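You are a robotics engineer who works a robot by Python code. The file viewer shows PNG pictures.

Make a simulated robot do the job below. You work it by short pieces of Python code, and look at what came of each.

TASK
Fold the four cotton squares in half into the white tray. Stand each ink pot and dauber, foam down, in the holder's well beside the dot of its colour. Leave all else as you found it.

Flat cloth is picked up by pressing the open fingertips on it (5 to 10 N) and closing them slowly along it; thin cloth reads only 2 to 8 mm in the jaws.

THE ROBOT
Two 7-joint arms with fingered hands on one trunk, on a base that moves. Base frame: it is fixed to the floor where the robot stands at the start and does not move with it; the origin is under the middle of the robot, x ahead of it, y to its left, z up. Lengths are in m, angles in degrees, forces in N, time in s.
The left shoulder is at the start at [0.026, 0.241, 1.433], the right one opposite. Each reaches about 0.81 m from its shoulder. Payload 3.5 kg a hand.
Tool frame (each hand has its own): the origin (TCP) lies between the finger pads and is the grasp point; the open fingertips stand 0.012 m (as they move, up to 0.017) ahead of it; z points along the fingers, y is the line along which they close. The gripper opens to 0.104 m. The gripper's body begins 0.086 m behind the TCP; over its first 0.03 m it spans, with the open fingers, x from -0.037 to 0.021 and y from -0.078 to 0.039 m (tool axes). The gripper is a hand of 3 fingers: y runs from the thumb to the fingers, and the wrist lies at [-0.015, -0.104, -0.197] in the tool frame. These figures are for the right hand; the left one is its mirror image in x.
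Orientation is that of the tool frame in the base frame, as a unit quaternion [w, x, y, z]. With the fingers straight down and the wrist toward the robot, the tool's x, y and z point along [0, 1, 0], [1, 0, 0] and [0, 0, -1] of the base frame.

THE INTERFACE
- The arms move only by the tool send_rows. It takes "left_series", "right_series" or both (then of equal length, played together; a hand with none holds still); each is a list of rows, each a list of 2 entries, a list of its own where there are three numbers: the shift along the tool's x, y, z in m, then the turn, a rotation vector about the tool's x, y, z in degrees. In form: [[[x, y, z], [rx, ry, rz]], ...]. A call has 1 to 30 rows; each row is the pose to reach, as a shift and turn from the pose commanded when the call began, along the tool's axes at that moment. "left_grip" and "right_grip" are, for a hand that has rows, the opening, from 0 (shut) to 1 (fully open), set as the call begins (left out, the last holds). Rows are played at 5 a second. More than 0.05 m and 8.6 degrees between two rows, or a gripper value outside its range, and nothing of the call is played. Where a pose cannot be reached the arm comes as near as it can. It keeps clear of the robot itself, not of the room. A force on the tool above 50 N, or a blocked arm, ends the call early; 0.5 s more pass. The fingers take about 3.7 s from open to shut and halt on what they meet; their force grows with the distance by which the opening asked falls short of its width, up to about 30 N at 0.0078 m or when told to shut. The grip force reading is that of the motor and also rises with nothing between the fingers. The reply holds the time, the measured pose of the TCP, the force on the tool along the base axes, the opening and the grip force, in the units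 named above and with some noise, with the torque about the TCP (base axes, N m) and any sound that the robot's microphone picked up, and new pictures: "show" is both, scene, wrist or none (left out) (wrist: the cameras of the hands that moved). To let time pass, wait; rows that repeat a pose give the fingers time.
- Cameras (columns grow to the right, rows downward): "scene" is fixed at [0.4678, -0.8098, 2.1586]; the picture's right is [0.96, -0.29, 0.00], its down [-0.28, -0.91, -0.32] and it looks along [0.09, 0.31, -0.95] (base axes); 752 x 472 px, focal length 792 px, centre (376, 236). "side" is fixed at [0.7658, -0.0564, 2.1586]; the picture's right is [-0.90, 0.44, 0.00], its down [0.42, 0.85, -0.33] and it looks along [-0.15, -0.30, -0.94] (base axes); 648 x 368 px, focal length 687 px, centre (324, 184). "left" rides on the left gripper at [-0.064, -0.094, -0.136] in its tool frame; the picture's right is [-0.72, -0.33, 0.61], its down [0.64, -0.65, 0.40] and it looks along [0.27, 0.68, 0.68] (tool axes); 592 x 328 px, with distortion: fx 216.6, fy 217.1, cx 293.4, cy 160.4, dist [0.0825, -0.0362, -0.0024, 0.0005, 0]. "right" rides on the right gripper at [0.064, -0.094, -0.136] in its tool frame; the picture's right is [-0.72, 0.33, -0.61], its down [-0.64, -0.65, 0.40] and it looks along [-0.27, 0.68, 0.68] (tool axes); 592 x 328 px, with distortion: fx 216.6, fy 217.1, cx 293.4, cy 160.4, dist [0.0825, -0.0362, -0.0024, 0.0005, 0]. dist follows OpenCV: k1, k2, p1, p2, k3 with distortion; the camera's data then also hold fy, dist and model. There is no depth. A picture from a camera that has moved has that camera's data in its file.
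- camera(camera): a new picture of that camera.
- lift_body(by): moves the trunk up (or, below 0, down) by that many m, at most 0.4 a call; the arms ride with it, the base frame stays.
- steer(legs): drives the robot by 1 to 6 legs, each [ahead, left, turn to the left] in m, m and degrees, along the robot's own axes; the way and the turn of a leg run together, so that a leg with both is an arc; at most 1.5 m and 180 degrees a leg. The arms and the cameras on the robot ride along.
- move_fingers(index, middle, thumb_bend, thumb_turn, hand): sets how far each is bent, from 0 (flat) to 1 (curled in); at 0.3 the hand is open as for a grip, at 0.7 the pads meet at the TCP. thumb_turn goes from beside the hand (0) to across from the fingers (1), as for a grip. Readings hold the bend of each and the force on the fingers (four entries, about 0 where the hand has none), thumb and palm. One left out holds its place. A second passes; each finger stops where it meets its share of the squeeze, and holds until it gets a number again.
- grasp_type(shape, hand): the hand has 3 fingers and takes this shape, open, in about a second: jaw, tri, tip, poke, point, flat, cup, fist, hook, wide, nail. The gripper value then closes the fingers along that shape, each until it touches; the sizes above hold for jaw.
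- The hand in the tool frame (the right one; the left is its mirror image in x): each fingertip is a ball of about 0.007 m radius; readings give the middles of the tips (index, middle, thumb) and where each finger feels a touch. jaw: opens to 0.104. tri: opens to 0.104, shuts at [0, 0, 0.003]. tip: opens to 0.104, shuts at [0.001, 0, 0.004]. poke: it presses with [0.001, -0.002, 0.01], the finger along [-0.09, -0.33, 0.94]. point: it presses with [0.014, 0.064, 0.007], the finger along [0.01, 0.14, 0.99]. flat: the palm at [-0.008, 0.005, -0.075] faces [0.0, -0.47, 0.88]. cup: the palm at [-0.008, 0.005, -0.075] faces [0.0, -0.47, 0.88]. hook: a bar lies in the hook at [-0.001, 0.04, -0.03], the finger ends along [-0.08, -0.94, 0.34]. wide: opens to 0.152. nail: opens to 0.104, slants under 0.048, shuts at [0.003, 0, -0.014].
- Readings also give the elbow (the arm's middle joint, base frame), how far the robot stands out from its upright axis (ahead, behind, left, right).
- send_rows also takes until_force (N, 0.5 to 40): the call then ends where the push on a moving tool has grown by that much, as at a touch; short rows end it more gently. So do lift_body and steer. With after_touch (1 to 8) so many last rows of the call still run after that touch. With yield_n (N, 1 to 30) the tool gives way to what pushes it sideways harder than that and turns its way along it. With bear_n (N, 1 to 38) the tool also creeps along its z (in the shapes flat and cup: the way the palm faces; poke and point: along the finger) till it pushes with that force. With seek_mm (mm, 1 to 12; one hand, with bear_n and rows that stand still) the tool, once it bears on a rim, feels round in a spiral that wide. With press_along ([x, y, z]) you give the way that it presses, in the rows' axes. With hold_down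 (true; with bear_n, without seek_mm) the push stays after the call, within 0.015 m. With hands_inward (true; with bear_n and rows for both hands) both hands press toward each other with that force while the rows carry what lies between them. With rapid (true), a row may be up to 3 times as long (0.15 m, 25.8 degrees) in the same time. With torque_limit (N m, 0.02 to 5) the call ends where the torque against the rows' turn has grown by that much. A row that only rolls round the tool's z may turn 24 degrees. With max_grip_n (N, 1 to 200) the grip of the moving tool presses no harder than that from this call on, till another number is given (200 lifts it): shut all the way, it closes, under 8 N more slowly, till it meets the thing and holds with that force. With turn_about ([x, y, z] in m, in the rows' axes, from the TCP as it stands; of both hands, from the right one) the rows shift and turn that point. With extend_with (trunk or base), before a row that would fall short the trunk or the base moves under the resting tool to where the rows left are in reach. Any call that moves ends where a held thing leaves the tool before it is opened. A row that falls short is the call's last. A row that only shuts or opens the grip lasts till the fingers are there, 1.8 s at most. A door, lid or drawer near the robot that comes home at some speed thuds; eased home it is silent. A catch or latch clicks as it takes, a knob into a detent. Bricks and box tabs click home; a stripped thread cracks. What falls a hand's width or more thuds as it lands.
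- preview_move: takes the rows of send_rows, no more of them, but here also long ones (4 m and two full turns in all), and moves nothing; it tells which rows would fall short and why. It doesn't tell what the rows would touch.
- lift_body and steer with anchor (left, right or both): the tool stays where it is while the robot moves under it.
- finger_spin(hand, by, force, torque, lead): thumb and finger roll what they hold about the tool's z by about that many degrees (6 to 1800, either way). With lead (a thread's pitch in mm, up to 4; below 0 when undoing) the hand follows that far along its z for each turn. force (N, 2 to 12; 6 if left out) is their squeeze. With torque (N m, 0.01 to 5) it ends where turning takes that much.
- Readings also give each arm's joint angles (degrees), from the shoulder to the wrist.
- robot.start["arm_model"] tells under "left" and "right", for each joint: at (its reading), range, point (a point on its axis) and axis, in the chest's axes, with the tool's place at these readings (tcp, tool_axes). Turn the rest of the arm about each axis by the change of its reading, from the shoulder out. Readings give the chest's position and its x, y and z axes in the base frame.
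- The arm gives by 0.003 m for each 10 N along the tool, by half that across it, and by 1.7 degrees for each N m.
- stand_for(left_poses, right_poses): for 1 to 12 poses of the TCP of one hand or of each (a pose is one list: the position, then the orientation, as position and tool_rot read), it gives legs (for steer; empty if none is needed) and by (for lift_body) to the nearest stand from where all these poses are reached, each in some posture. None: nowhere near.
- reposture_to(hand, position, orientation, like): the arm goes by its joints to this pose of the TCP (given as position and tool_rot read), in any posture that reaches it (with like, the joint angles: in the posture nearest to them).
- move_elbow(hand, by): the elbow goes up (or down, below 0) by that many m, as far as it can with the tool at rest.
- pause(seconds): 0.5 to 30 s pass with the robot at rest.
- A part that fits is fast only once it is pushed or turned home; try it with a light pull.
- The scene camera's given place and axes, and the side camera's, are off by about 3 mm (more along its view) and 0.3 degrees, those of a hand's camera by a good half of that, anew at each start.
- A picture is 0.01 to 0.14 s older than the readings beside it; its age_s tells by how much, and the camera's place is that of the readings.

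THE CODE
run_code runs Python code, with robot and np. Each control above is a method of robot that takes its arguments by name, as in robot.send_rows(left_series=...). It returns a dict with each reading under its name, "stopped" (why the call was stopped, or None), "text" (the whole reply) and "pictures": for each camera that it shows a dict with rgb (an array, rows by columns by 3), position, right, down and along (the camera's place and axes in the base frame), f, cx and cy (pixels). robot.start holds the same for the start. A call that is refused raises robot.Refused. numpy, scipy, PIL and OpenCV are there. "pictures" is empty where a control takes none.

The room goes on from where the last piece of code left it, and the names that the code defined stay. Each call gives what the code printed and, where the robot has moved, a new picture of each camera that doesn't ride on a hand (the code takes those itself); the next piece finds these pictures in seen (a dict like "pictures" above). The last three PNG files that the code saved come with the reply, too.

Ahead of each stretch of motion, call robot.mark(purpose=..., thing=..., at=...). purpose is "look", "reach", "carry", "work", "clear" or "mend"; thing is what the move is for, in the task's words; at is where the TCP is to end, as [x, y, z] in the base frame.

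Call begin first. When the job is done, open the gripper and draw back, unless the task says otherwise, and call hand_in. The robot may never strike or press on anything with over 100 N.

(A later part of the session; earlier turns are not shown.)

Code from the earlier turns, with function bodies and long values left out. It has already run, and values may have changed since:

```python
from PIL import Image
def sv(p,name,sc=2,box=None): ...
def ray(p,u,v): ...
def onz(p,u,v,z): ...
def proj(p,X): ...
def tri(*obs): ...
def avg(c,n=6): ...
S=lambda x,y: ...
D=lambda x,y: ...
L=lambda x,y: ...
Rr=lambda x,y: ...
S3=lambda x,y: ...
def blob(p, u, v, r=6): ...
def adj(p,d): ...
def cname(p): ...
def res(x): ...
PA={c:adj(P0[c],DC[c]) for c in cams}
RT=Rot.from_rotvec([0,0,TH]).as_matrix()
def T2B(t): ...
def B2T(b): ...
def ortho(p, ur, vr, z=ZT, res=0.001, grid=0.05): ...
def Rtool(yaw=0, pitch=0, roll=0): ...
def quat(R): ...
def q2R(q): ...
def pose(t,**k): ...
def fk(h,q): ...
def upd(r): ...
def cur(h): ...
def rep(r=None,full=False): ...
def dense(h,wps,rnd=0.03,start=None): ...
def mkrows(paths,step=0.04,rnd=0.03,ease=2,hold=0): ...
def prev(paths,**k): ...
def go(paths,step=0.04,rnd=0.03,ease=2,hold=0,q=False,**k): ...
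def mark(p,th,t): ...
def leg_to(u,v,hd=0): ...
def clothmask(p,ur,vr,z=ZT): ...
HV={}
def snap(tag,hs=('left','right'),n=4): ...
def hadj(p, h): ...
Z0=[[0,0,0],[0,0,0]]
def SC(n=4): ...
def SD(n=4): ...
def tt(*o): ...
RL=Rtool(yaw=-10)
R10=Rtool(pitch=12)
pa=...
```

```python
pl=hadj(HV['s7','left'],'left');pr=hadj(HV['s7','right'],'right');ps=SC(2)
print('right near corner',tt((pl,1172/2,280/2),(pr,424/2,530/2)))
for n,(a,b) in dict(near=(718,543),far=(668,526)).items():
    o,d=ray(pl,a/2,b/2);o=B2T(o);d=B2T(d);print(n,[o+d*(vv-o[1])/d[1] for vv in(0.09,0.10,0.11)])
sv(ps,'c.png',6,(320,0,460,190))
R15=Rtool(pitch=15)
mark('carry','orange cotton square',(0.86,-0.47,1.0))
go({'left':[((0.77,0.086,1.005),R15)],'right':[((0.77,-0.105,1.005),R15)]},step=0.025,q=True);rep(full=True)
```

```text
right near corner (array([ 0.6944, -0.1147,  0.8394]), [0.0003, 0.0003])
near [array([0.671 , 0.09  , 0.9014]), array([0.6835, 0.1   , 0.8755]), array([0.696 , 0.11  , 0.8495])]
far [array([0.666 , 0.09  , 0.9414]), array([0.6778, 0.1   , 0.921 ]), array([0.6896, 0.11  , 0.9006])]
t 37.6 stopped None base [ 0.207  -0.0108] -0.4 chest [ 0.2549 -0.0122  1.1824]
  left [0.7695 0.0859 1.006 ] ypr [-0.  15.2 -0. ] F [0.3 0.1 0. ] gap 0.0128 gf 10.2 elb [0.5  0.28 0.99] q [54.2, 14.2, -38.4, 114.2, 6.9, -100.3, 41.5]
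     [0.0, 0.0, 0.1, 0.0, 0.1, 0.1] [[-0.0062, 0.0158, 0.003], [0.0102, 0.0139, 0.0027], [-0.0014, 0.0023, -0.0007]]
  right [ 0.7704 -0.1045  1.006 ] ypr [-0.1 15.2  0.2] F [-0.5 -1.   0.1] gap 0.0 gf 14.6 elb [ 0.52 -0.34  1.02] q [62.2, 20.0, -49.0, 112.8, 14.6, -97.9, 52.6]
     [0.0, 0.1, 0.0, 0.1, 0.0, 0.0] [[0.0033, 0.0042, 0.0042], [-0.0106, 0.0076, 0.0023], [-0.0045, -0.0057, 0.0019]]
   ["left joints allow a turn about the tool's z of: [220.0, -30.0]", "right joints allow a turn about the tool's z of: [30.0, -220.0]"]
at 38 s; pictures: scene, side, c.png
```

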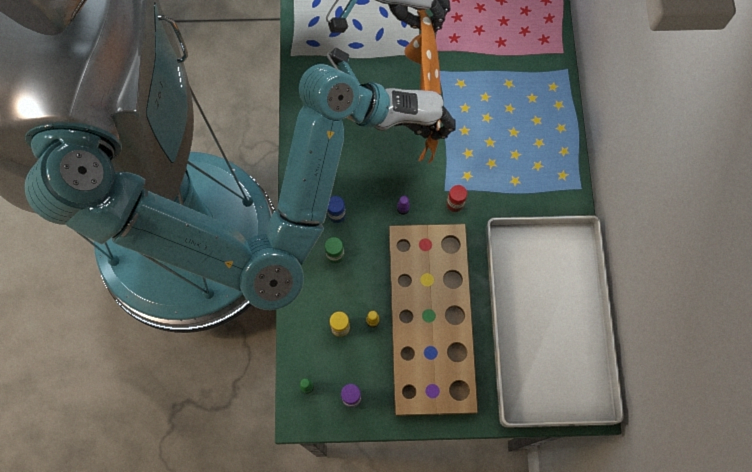

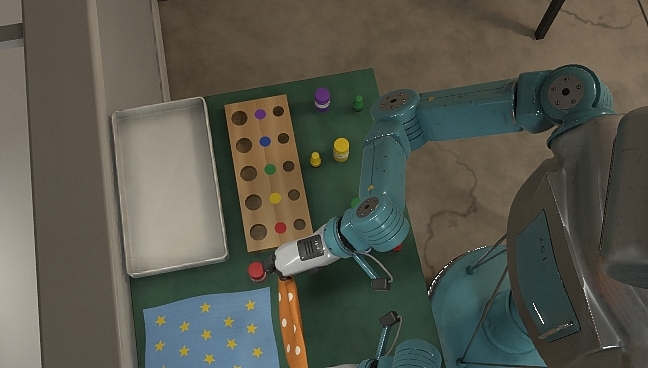

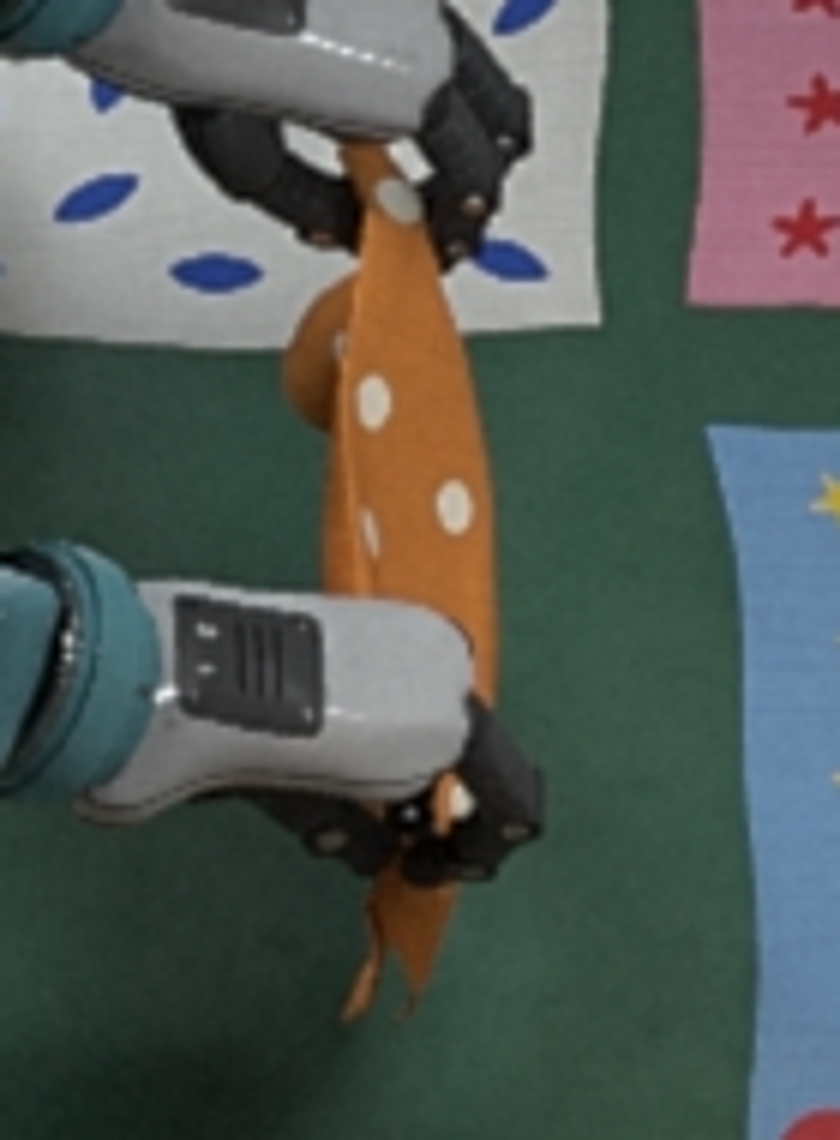

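```python
print('foot',tt((PA['right'],398/2,600/2),(hadj(HV['s1','right'],'right'),328/2,589/2)),B2T(onz(hadj(HV['s1','right'],'right'),328/2,589/2,0)))
print([B2T(onz(PA['scene'],194,90,z)) for z in(0.8,1.0,1.15)])
mark('carry','orange cotton square',(0.856,-0.465,1.005))
r=upd(robot.steer(legs=[leg_to(0.295,-0.33,-4)]));rep(full=True)
```

```text
foot (array([ 0.524 , -0.537 , -0.0116]), [0.0017, 0.0017]) [ 0.5241 -0.5335  0.    ]
[array([0.3408, 0.0902, 0.8   ]), array([ 0.3883, -0.0206,  1.    ]), array([ 0.424 , -0.1036,  1.15  ])]
t 40.2 stopped None base [ 0.2871 -0.3302] -4.2 chest [ 0.34   -0.3309  1.1824]
  left [ 0.8601 -0.2673  1.0055] ypr [-3.8 15.2 -0. ] F [-0.2 -0.1  0. ] gap 0.0128 gf 9.6 elb [ 0.61 -0.05  0.99] q [54.2, 14.2, -38.4, 114.2, 6.9, -100.3, 41.5]
     [0.0, 0.0, 0.1, 0.0, 0.1, 0.0] [[-0.0062, 0.0158, 0.003], [0.0102, 0.0139, 0.0027], [-0.0014, 0.0023, -0.0007]]
  right [ 0.8479 -0.4576  1.0055] ypr [-4.  15.2  0.3] F [-0.1 -1.9  0.2] gap 0.0 gf 13.8 elb [ 0.58 -0.67  1.02] q [62.2, 20.0, -49.0, 112.8, 14.5, -97.8, 52.6]
     [0.1, 0.0, 0.1, 0.0, 0.1, 0.1] [[0.0033, 0.0042, 0.0042], [-0.0106, 0.0076, 0.0023], [-0.0045, -0.0057, 0.0019]]
at 40 s; pictures: scene, side
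```

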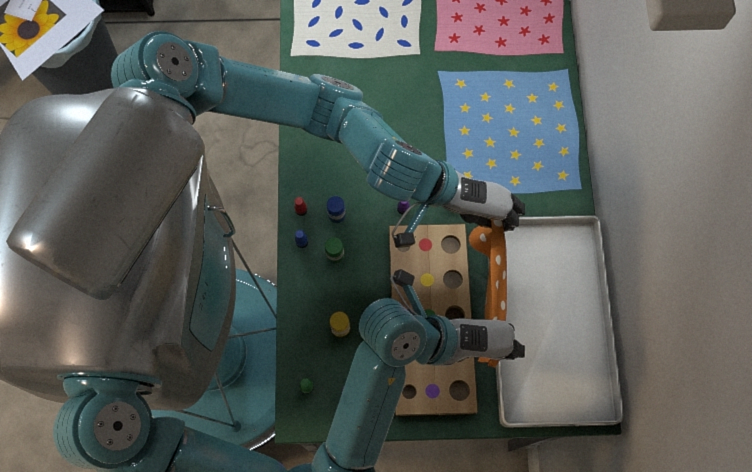

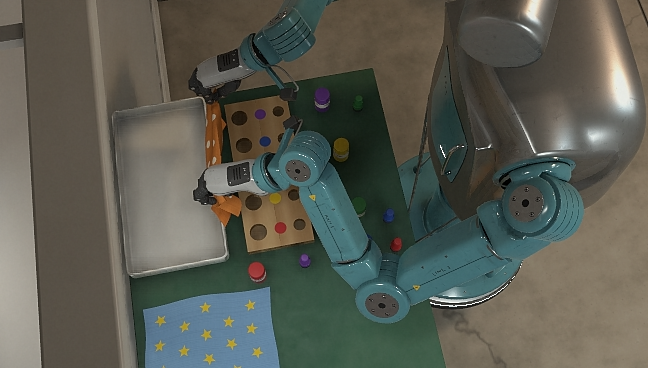

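```python
R20=Rtool(pitch=20)
pa={'left':[((0.98,-0.280,0.995),R20),((1.042,-0.282,0.94),R20)],'right':[((0.98,-0.471,1.0),R20),((1.042,-0.474,0.95),R20)]}
r=prev(pa,step=0.03)
if 'every row is in reach' in r['text']:
    mark('carry','orange cotton square',(1.042,-0.474,0.95))
    go(pa,step=0.03,rnd=0.05,q=True);rep(full=True)
    snap('s8',n=1);sv(HV['s8','left'],'a.png');sv(HV['s8','right'],'b.png')
```

```text
every row is in reach
left fingertips at the last pose, as now bent (base frame): [[0.946, -0.554, 0.943], [0.948, -0.538, 0.942], [0.933, -0.546, 0.942]]
right fingertips at the last pose, as now bent (base frame): [[0.888, -0.728, 0.948], [0.887, -0.743, 0.951], [0.876, -0.732, 0.946]]
t 43.1 stopped None base [ 0.2872 -0.3306] -4.2 chest [ 0.34   -0.331   1.1825]
  left [ 1.0415 -0.2825  0.9402] ypr [-0.2 20.1 -0.1] F [0.5 0.4 0.1] gap 0.0128 gf 9.4 elb [ 0.65 -0.11  1.04] q [67.8, 3.9, -42.8, 57.8, 2.4, -59.2, 43.8]
     [0.1, 0.0, 0.0, 0.0, 0.0, 0.0] [[-0.0062, 0.0158, 0.003], [0.0102, 0.0139, 0.0027], [-0.0014, 0.0023, -0.0007]]
  right [ 1.0415 -0.4741  0.9506] ypr [-0.1 20.   0.1] F [-0.  -1.4  0.5] gap 0.0 gf 14.0 elb [ 0.62 -0.6   1.07] q [73.1, 5.9, -48.6, 52.3, 15.4, -51.5, 36.6]
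     [0.1, 0.1, 0.1, 0.0, 0.1, 0.1] [[0.0033, 0.0042, 0.0042], [-0.0106, 0.0076, 0.0023], [-0.0045, -0.0057, 0.0019]]
   ["left joints allow a turn about the tool's z of: [60.0, -40.0]", "right joints allow a turn about the tool's z of: [40.0, -40.0]"]
at 43 s; pictures: scene, side, a.png, b.png
```

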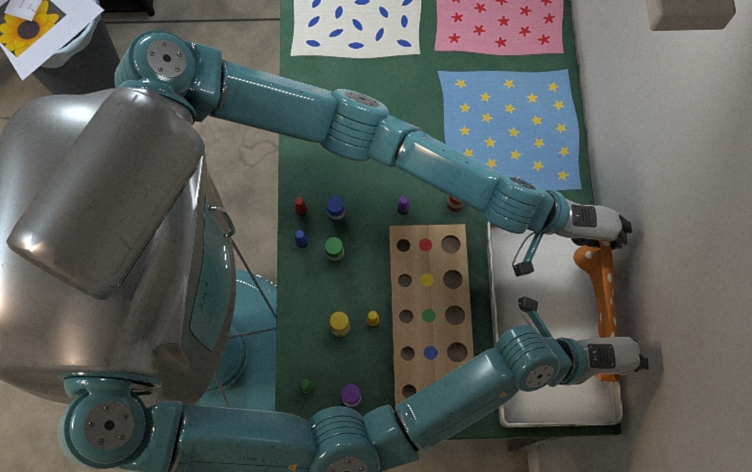

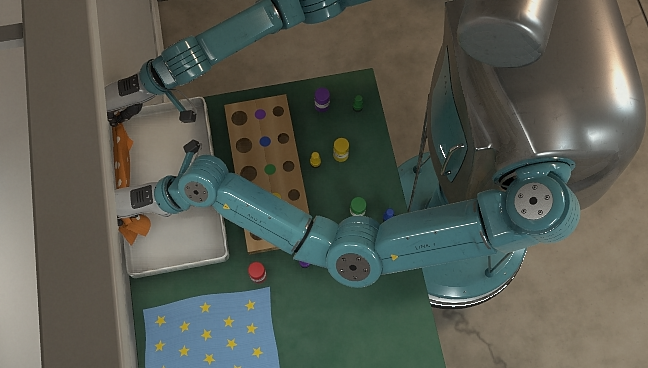

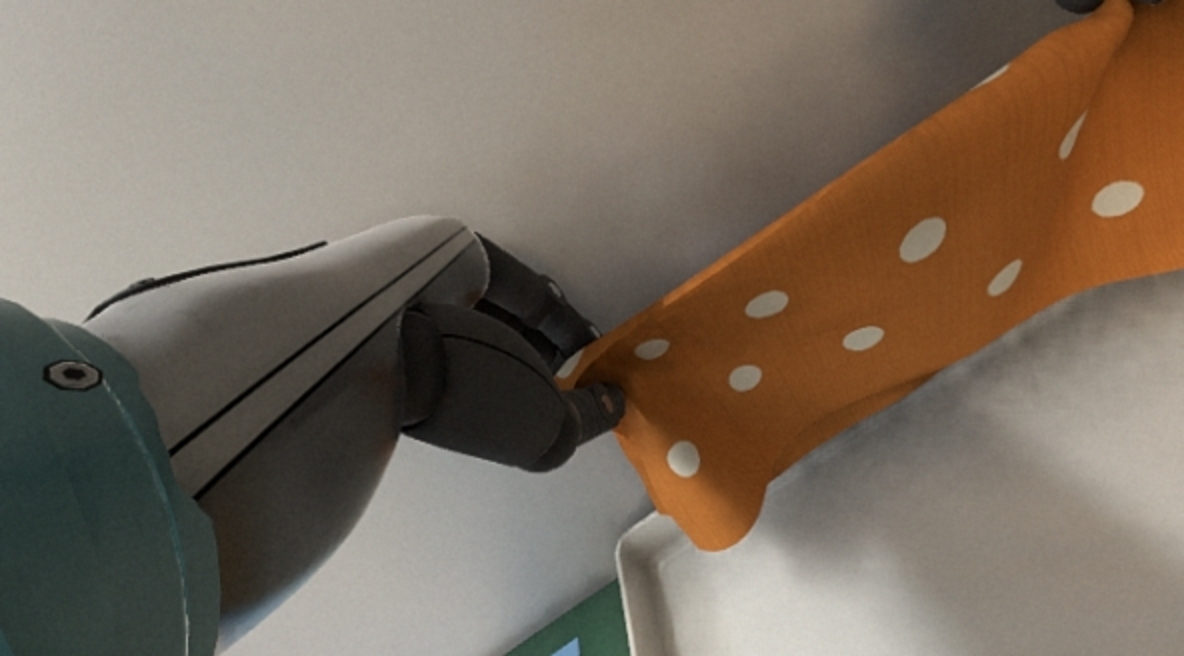

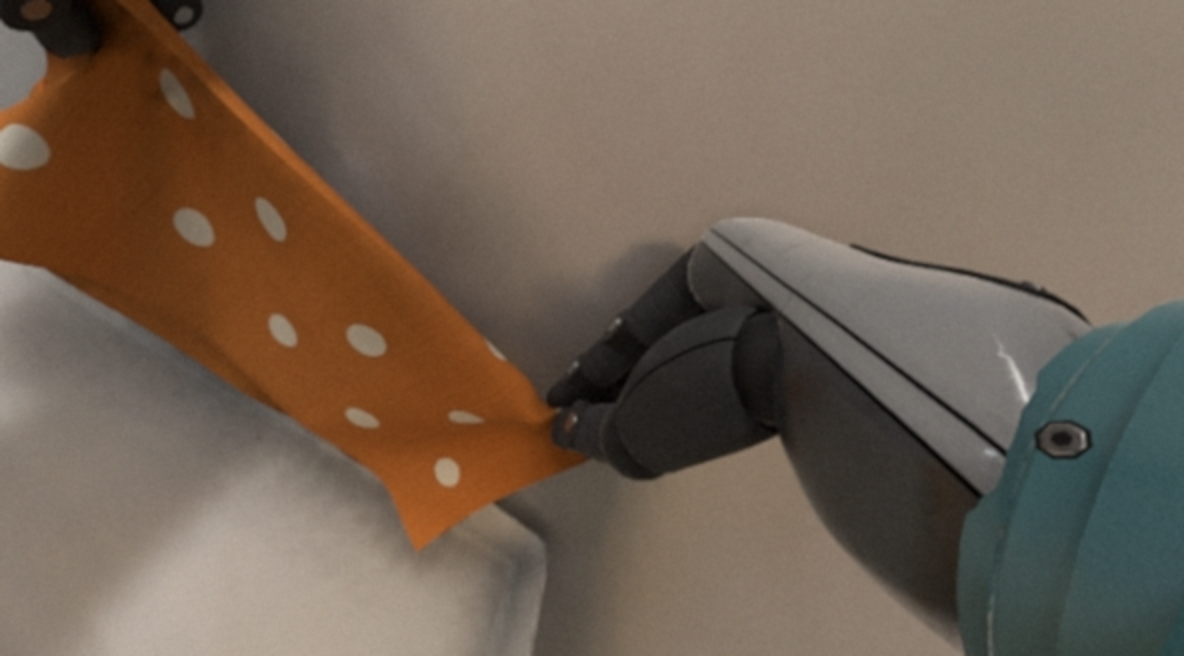

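```python
mark('work','orange cotton square',(0.915,-0.474,0.83))
R16=Rtool(pitch=16)
pa={'left':[((1.028,-0.282,0.912),R20),((0.98,-0.282,0.872),R16)],'right':[((1.028,-0.474,0.925),R20),((0.975,-0.474,0.880),R16)]}
go(pa,step=0.015,ease=1,q=True);rep(full=True)
snap('s9',n=1);sv(HV['s9','left'],'a.png');sv(HV['s9','right'],'b.png');sv(SC(2),'c.png',4,(470,190,660,440))
```

```text
t 45.5 stopped None base [ 0.2872 -0.3306] -4.2 chest [ 0.3401 -0.331   1.1825]
  left [ 0.9806 -0.2819  0.8722] ypr [ 0.3 16.   0. ] F [0.2 0.6 0.2] gap 0.0128 gf 10.0 elb [ 0.62 -0.09  0.99] q [56.3, 8.2, -45.5, 72.1, -0.4, -65.3, 48.9]
     [0.0, 0.0, 0.0, 0.0, 0.0, 0.0] [[-0.0062, 0.0158, 0.003], [0.0102, 0.0139, 0.0027], [-0.0014, 0.0023, -0.0007]]
  right [ 0.9756 -0.4743  0.8794] ypr [-0.1 16.3 -0.1] F [ 0.4 -0.8  0.5] gap 0.0 gf 14.2 elb [ 0.59 -0.64  1.01] q [60.7, 13.4, -51.3, 71.3, 11.3, -58.2, 44.0]
     [0.1, 0.0, 0.0, 0.0, 0.0, 0.0] [[0.0033, 0.0042, 0.0042], [-0.0106, 0.0076, 0.0023], [-0.0045, -0.0057, 0.0019]]
   ["left joints allow a turn about the tool's z of: [90.0, -60.0]", "right joints allow a turn about the tool's z of: [70.0, -70.0]"]
at 46 s; pictures: scene, side, a.png, b.png, c.png
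```

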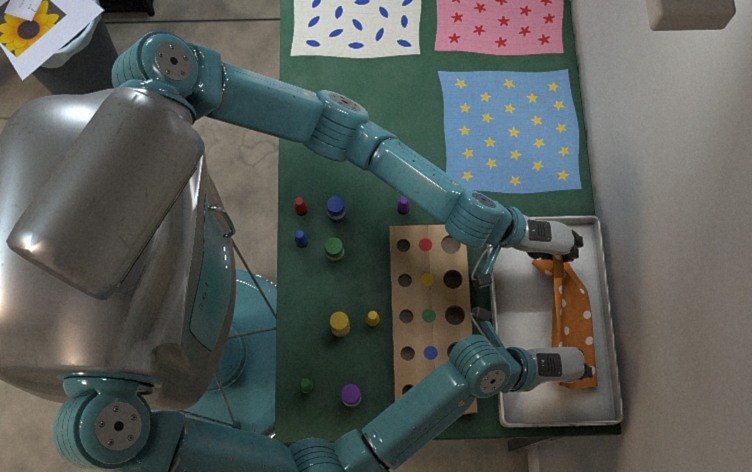

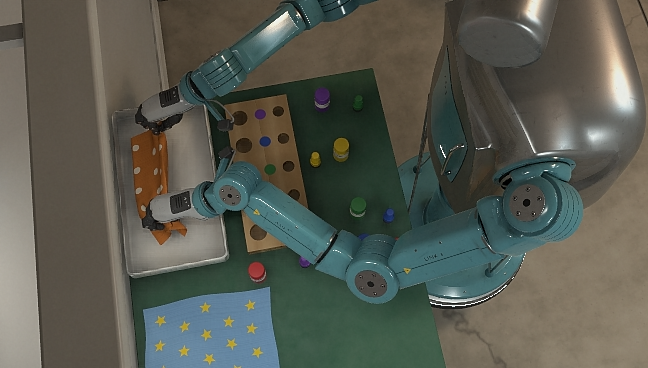

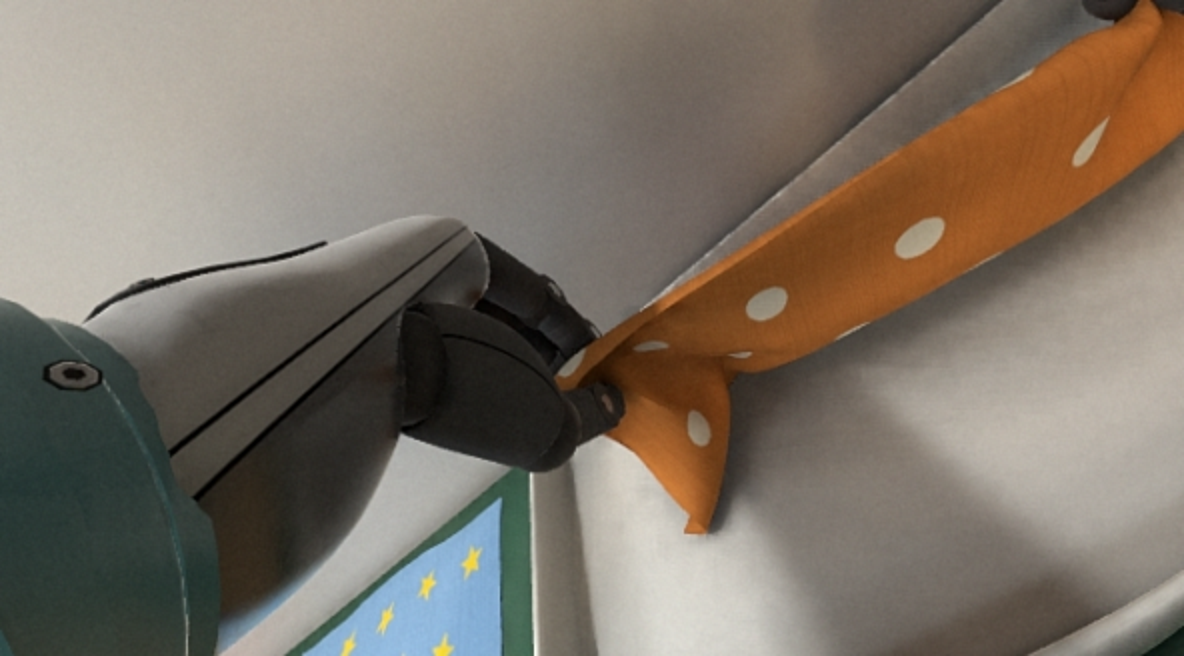

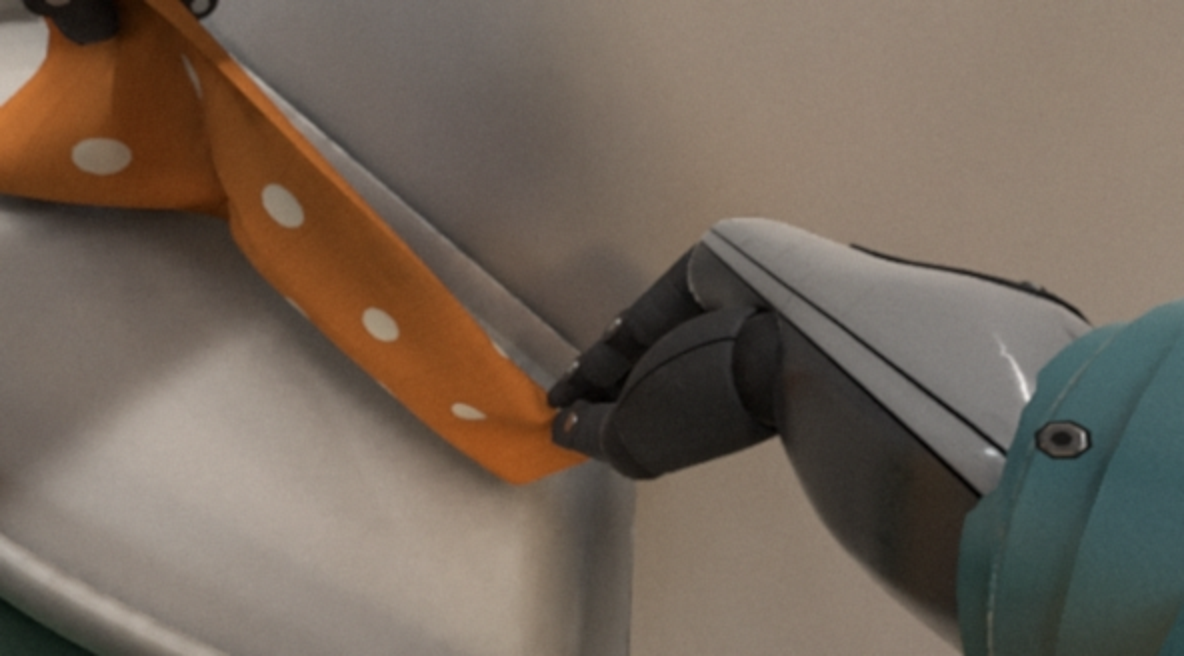

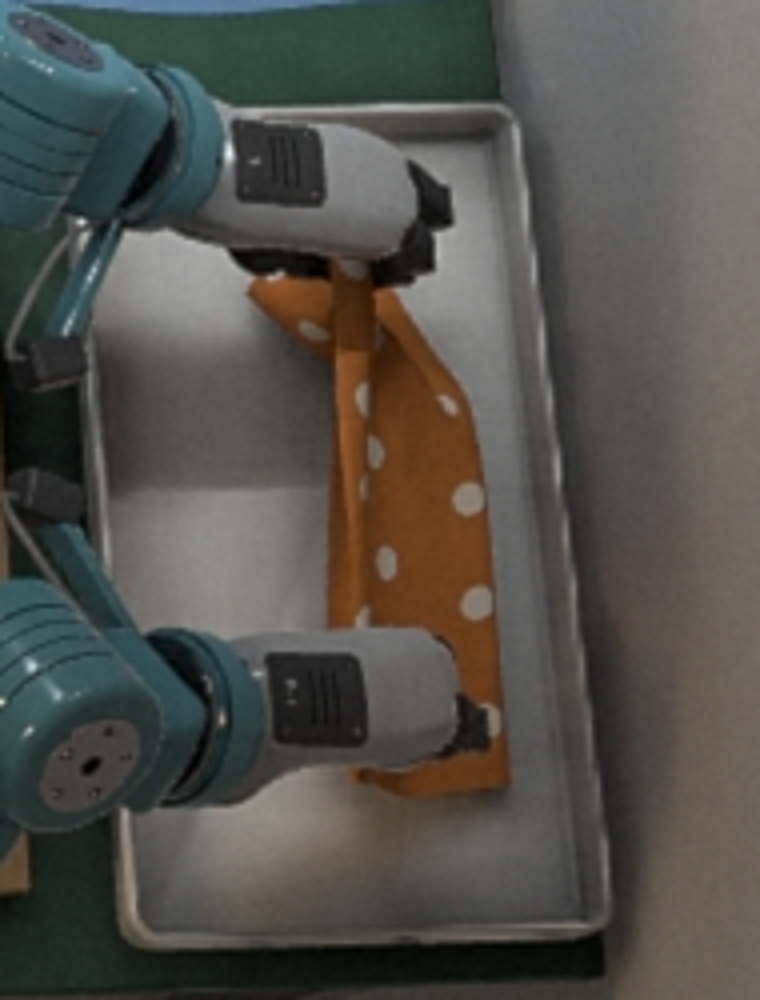

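```python
RL2=Rtool(yaw=-18,pitch=16,roll=25)
print(RT.T@RL2)
pa={'left':[((1.0,-0.281,0.915),Rtool(yaw=-9,pitch=16,roll=12)),((1.036,-0.280,0.94),RL2)],'right':[((1.005,-0.474,0.925),R20),((1.04,-0.474,0.95),R20)]}
r=prev(pa,step=0.015)
for h,w in pa.items():
    t,R=w[-1];print(h,'cam',np.array(t)+RT.T@R@np.array([-0.064 if h=='left' else 0.064,-0.094,-0.136]))
```

```text
[[ 0.1693  0.9142  0.3682]
 [ 0.8979 -0.297   0.3247]
 [ 0.4062  0.2756 -0.8712]]
every row is in reach
left fingertips at the last pose, as now bent (base frame): [[0.939, -0.553, 0.939], [0.943, -0.539, 0.945], [0.928, -0.543, 0.941]]
right fingertips at the last pose, as now bent (base frame): [[0.886, -0.727, 0.947], [0.885, -0.742, 0.951], [0.874, -0.732, 0.946]]
left cam [ 0.8892 -0.3537  1.0066]
right cam [ 0.9052 -0.41    1.0456]
at 46 s; pictures: scene, side
```

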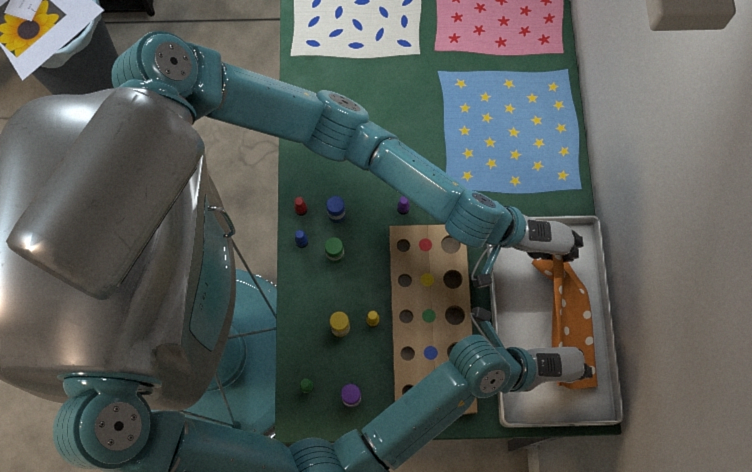

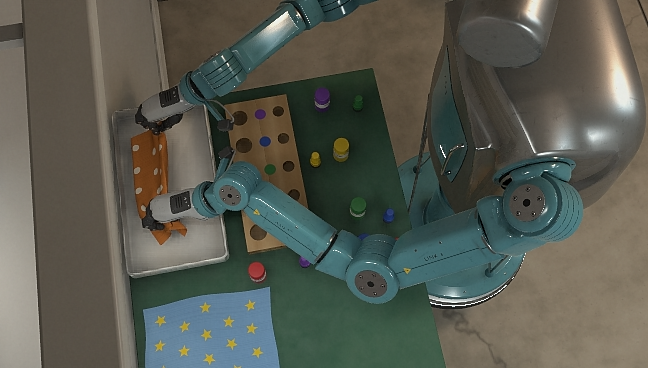

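```python
mark('mend','orange cotton square',(1.036,-0.28,0.94))
go(pa,step=0.02,ease=1,q=True);rep(full=True)
def look(tag,box=(470,190,660,440)):
    snap(tag,n=1);sv(HV[tag,'left'],'a.png');sv(HV[tag,'right'],'b.png')
    a=Image.fromarray(SC(2)['rgb'].astype(np.uint8)).crop(box);b=Image.fromarray(SD(2)['rgb'].astype(np.uint8)).crop((80,70,260,300)).rotate(180)
    im=Image.new('RGB',(a.width*4+b.width*4,max(a.height,b.height)*4));im.paste(a.resize((a.width*4,a.height*4),Image.BICUBIC),(0,0));im.paste(b.resize((b.width*4,b.height*4),Image.BICUBIC),(a.width*4,0));im.save('c.png')
look('s10')
```

```text
t 48.1 stopped None base [ 0.2872 -0.3306] -4.2 chest [ 0.34   -0.331   1.1825]
  left [ 1.0363 -0.2804  0.94  ] ypr [-18.2  15.9  25. ] F [-0.5  0.5  0.7] gap 0.0128 gf 10.6 elb [ 0.65 -0.12  1.06] q [72.1, 2.2, -52.6, 54.2, 1.3, -62.5, 27.7]
     [0.0, 0.1, 0.0, 0.2, 0.1, 0.1] [[-0.0062, 0.0158, 0.003], [0.0102, 0.0139, 0.0027], [-0.0014, 0.0023, -0.0007]]
  right [ 1.0403 -0.4743  0.9502] ypr [-0.1 19.8 -0.1] F [-0.1 -0.9 -0.2] gap 0.0 gf 14.1 elb [ 0.62 -0.6   1.07] q [73.1, 6.0, -48.8, 52.7, 15.6, -51.8, 36.7]
     [0.0, 0.1, 0.1, 0.1, 0.0, 0.0] [[0.0033, 0.0042, 0.0042], [-0.0106, 0.0076, 0.0023], [-0.0045, -0.0057, 0.0019]]
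   ["left joints allow a turn about the tool's z of: [50.0, -30.0]", "right joints allow a turn about the tool's z of: [40.0, -40.0]"]
at 48 s; pictures: scene, side, a.png, b.png, c.png
```

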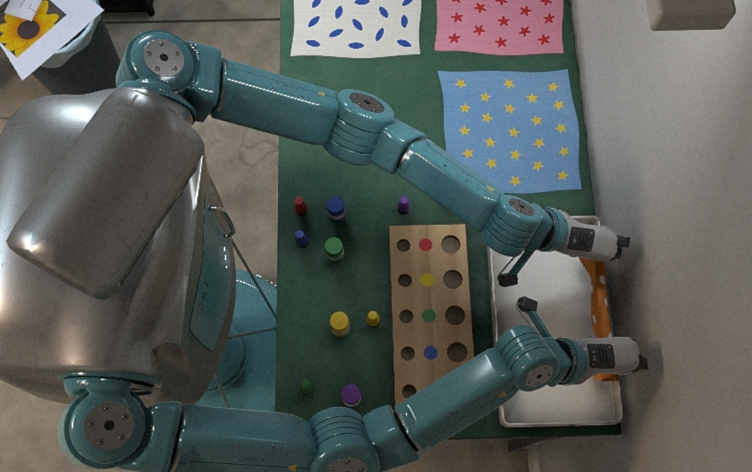

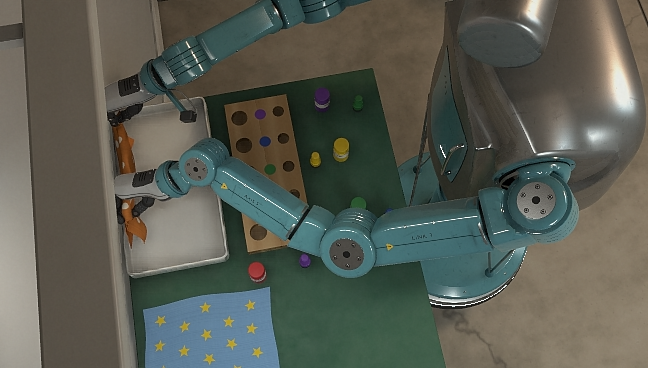

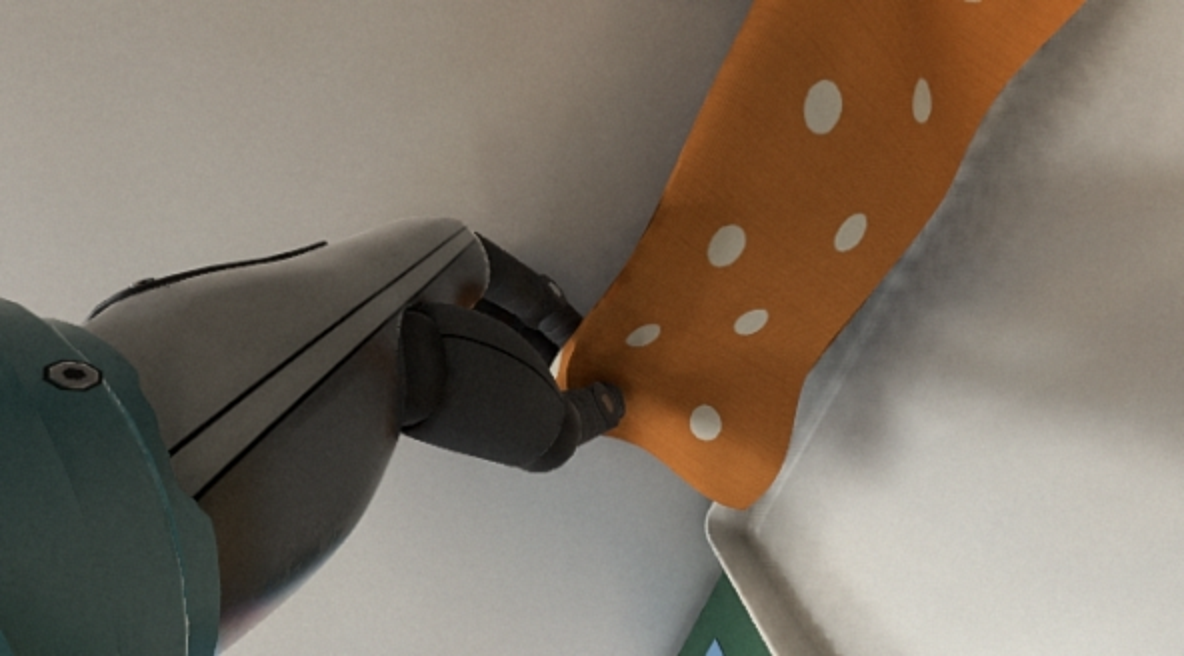

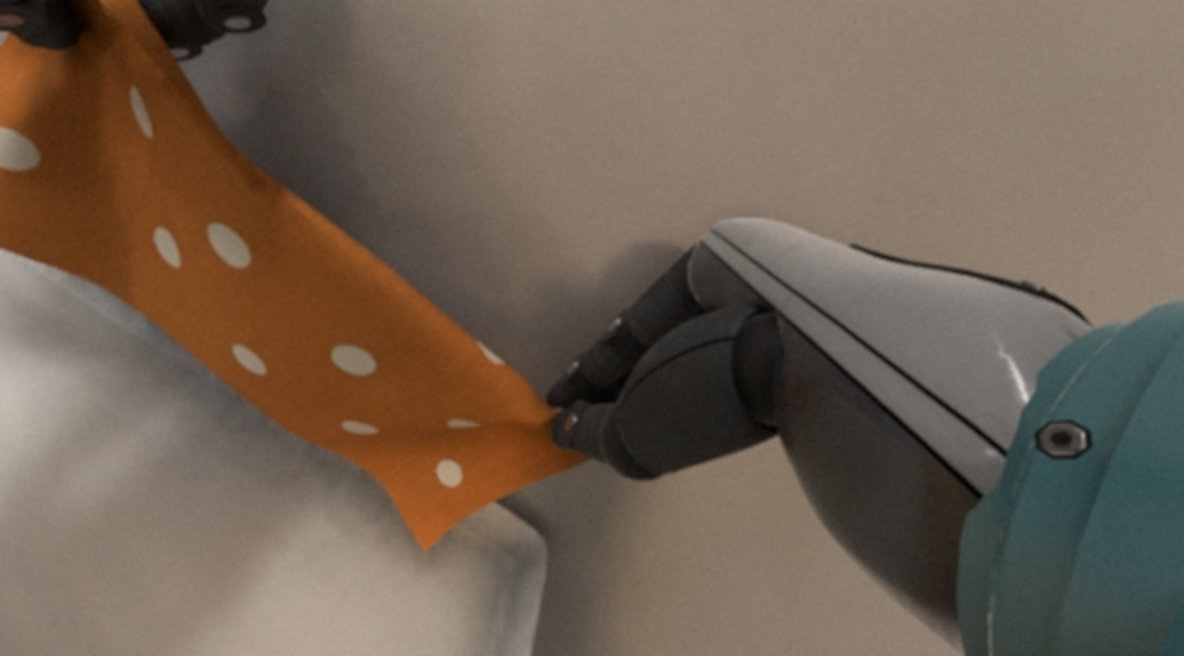

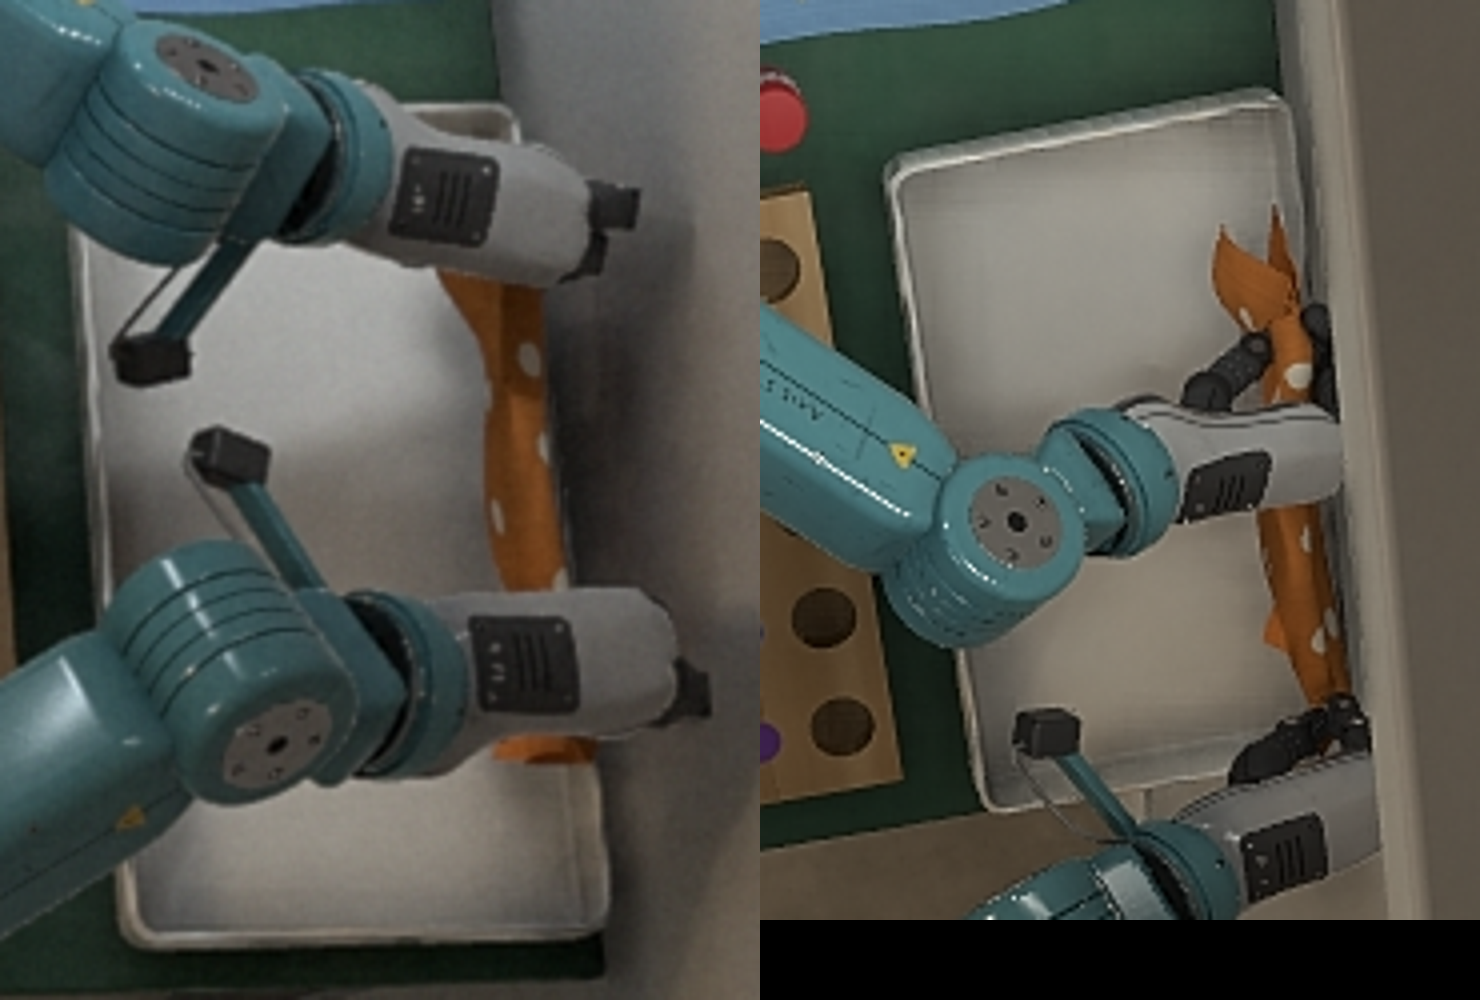

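```python
mark('work','orange cotton square',(0.915,-0.474,0.83))
RL3=Rtool(yaw=-20,pitch=20,roll=27)
pa={'left':[((1.034,-0.277,0.912),RL3),((0.975,-0.277,0.882),RL3)],'right':[((1.036,-0.476,0.928),R20),((0.972,-0.476,0.888),R20)]}
go(pa,step=0.015,ease=1,rnd=0.015,q=True);rep(full=True);look('s11')
```

```text
t 50.4 stopped None base [ 0.2873 -0.3306] -4.2 chest [ 0.3402 -0.3311  1.1821]
  left [ 0.9747 -0.2767  0.8815] ypr [-19.7  20.1  26.7] F [-0.   0.4  1.2] gap 0.0128 gf 10.1 elb [ 0.62 -0.08  1.  ] q [58.1, 10.4, -57.2, 75.9, -9.6, -67.0, 37.6]
     [0.1, 0.0, 0.0, 0.0, 0.1, 0.1] [[-0.0062, 0.0158, 0.003], [0.0102, 0.0139, 0.0027], [-0.0014, 0.0023, -0.0007]]
  right [ 0.9722 -0.4762  0.8874] ypr [ 0.3 19.8 -0.1] F [ 0.3 -1.   0.1] gap 0.0 gf 13.6 elb [ 0.58 -0.65  1.  ] q [58.7, 15.3, -51.0, 76.0, 7.9, -57.3, 45.9]
     [0.0, 0.1, 0.1, 0.0, 0.0, 0.1] [[0.0033, 0.0042, 0.0042], [-0.0106, 0.0076, 0.0023], [-0.0045, -0.0057, 0.0019]]
   ["left joints allow a turn about the tool's z of: [90.0, -40.0]", "right joints allow a turn about the tool's z of: [80.0, -80.0]"]
at 51 s; pictures: scene, side, a.png, b.png, c.png
```

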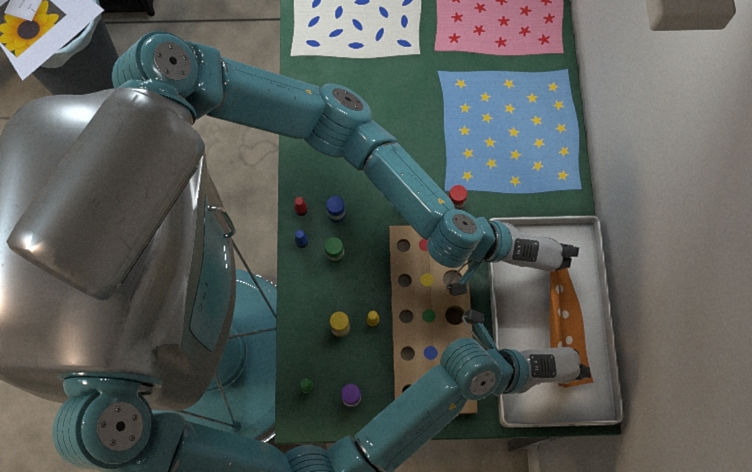

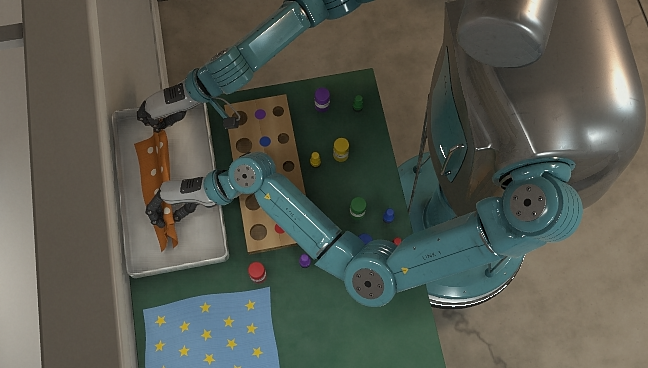

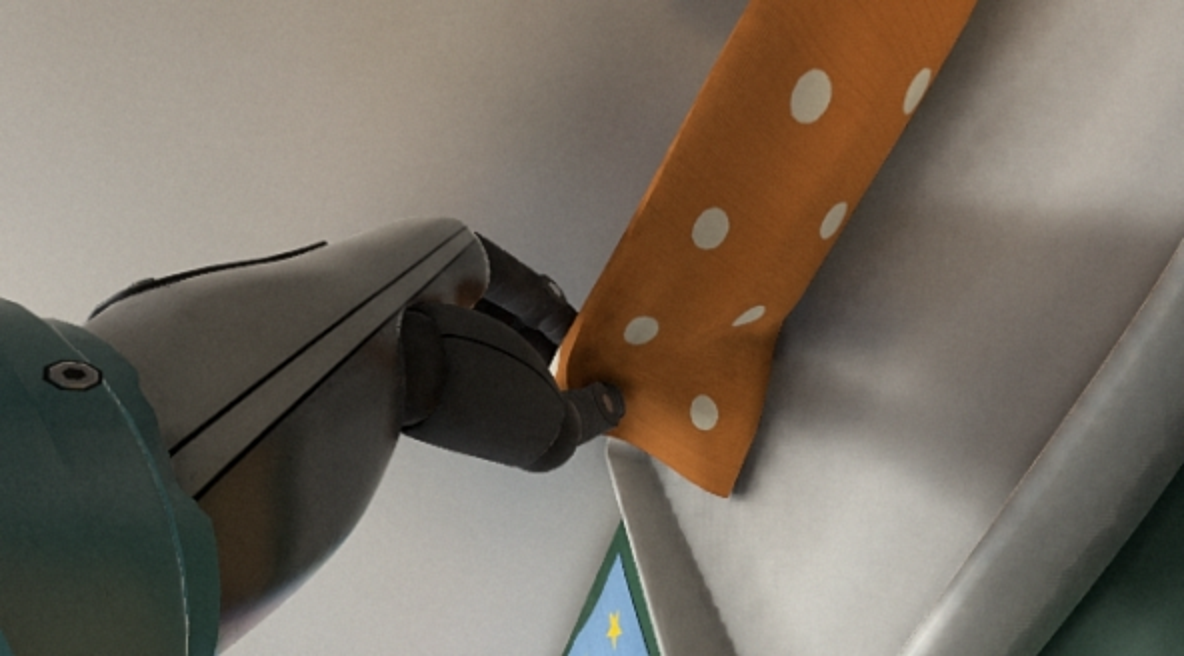

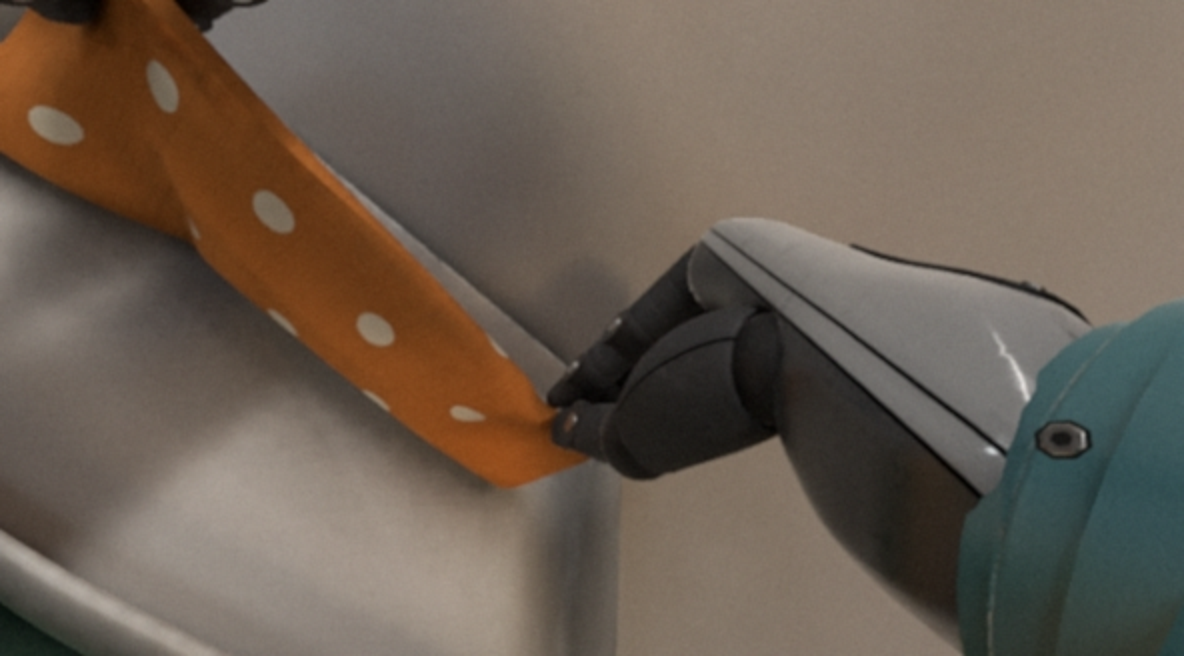

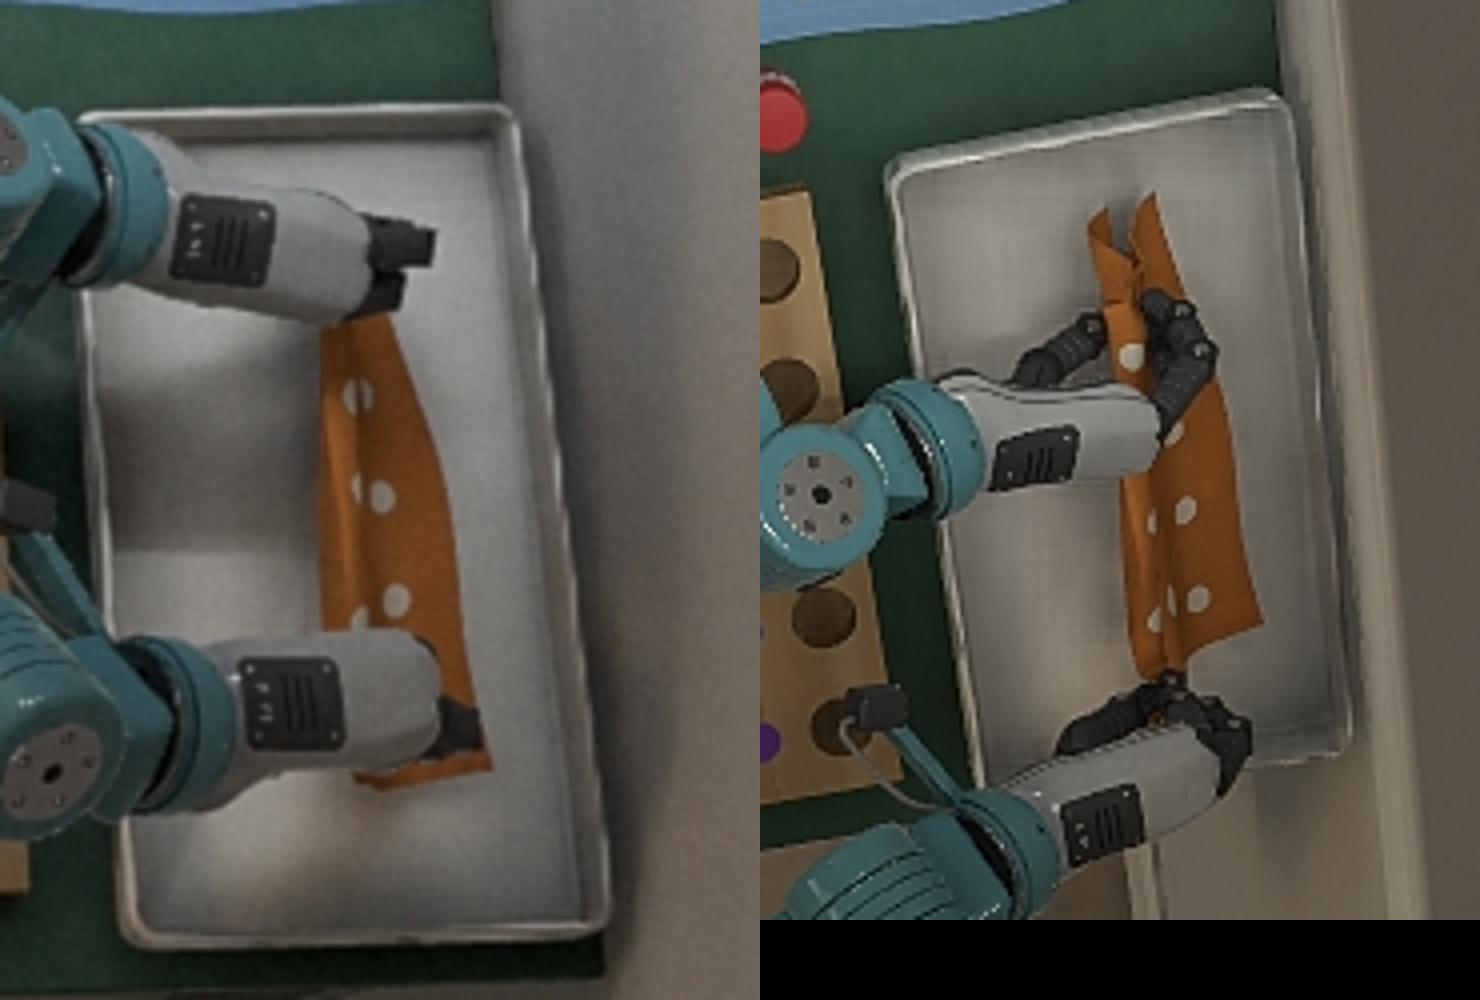

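```python
pl=hadj(HV['s11','left'],'left');pd=SD(2)
print(tt((pl,729/2,497/2),(pd,173.75,248.25)))
print([B2T(onz(pd,161.75,252,z)) for z in(.803,.82,.84)])
print(B2T(onz(pd,260-(1263-760)/4,300-623/4,.803)))
```

```text
(array([ 0.9876, -0.2446,  0.8029]), [0.0008, 0.0008])
[array([ 1.013 , -0.2421,  0.803 ]), array([ 1.0097, -0.2372,  0.82  ]), array([ 1.0059, -0.2315,  0.84  ])]
[ 1.0436 -0.4881  0.803 ]
at 51 s; pictures: none, as the robot has not moved
```

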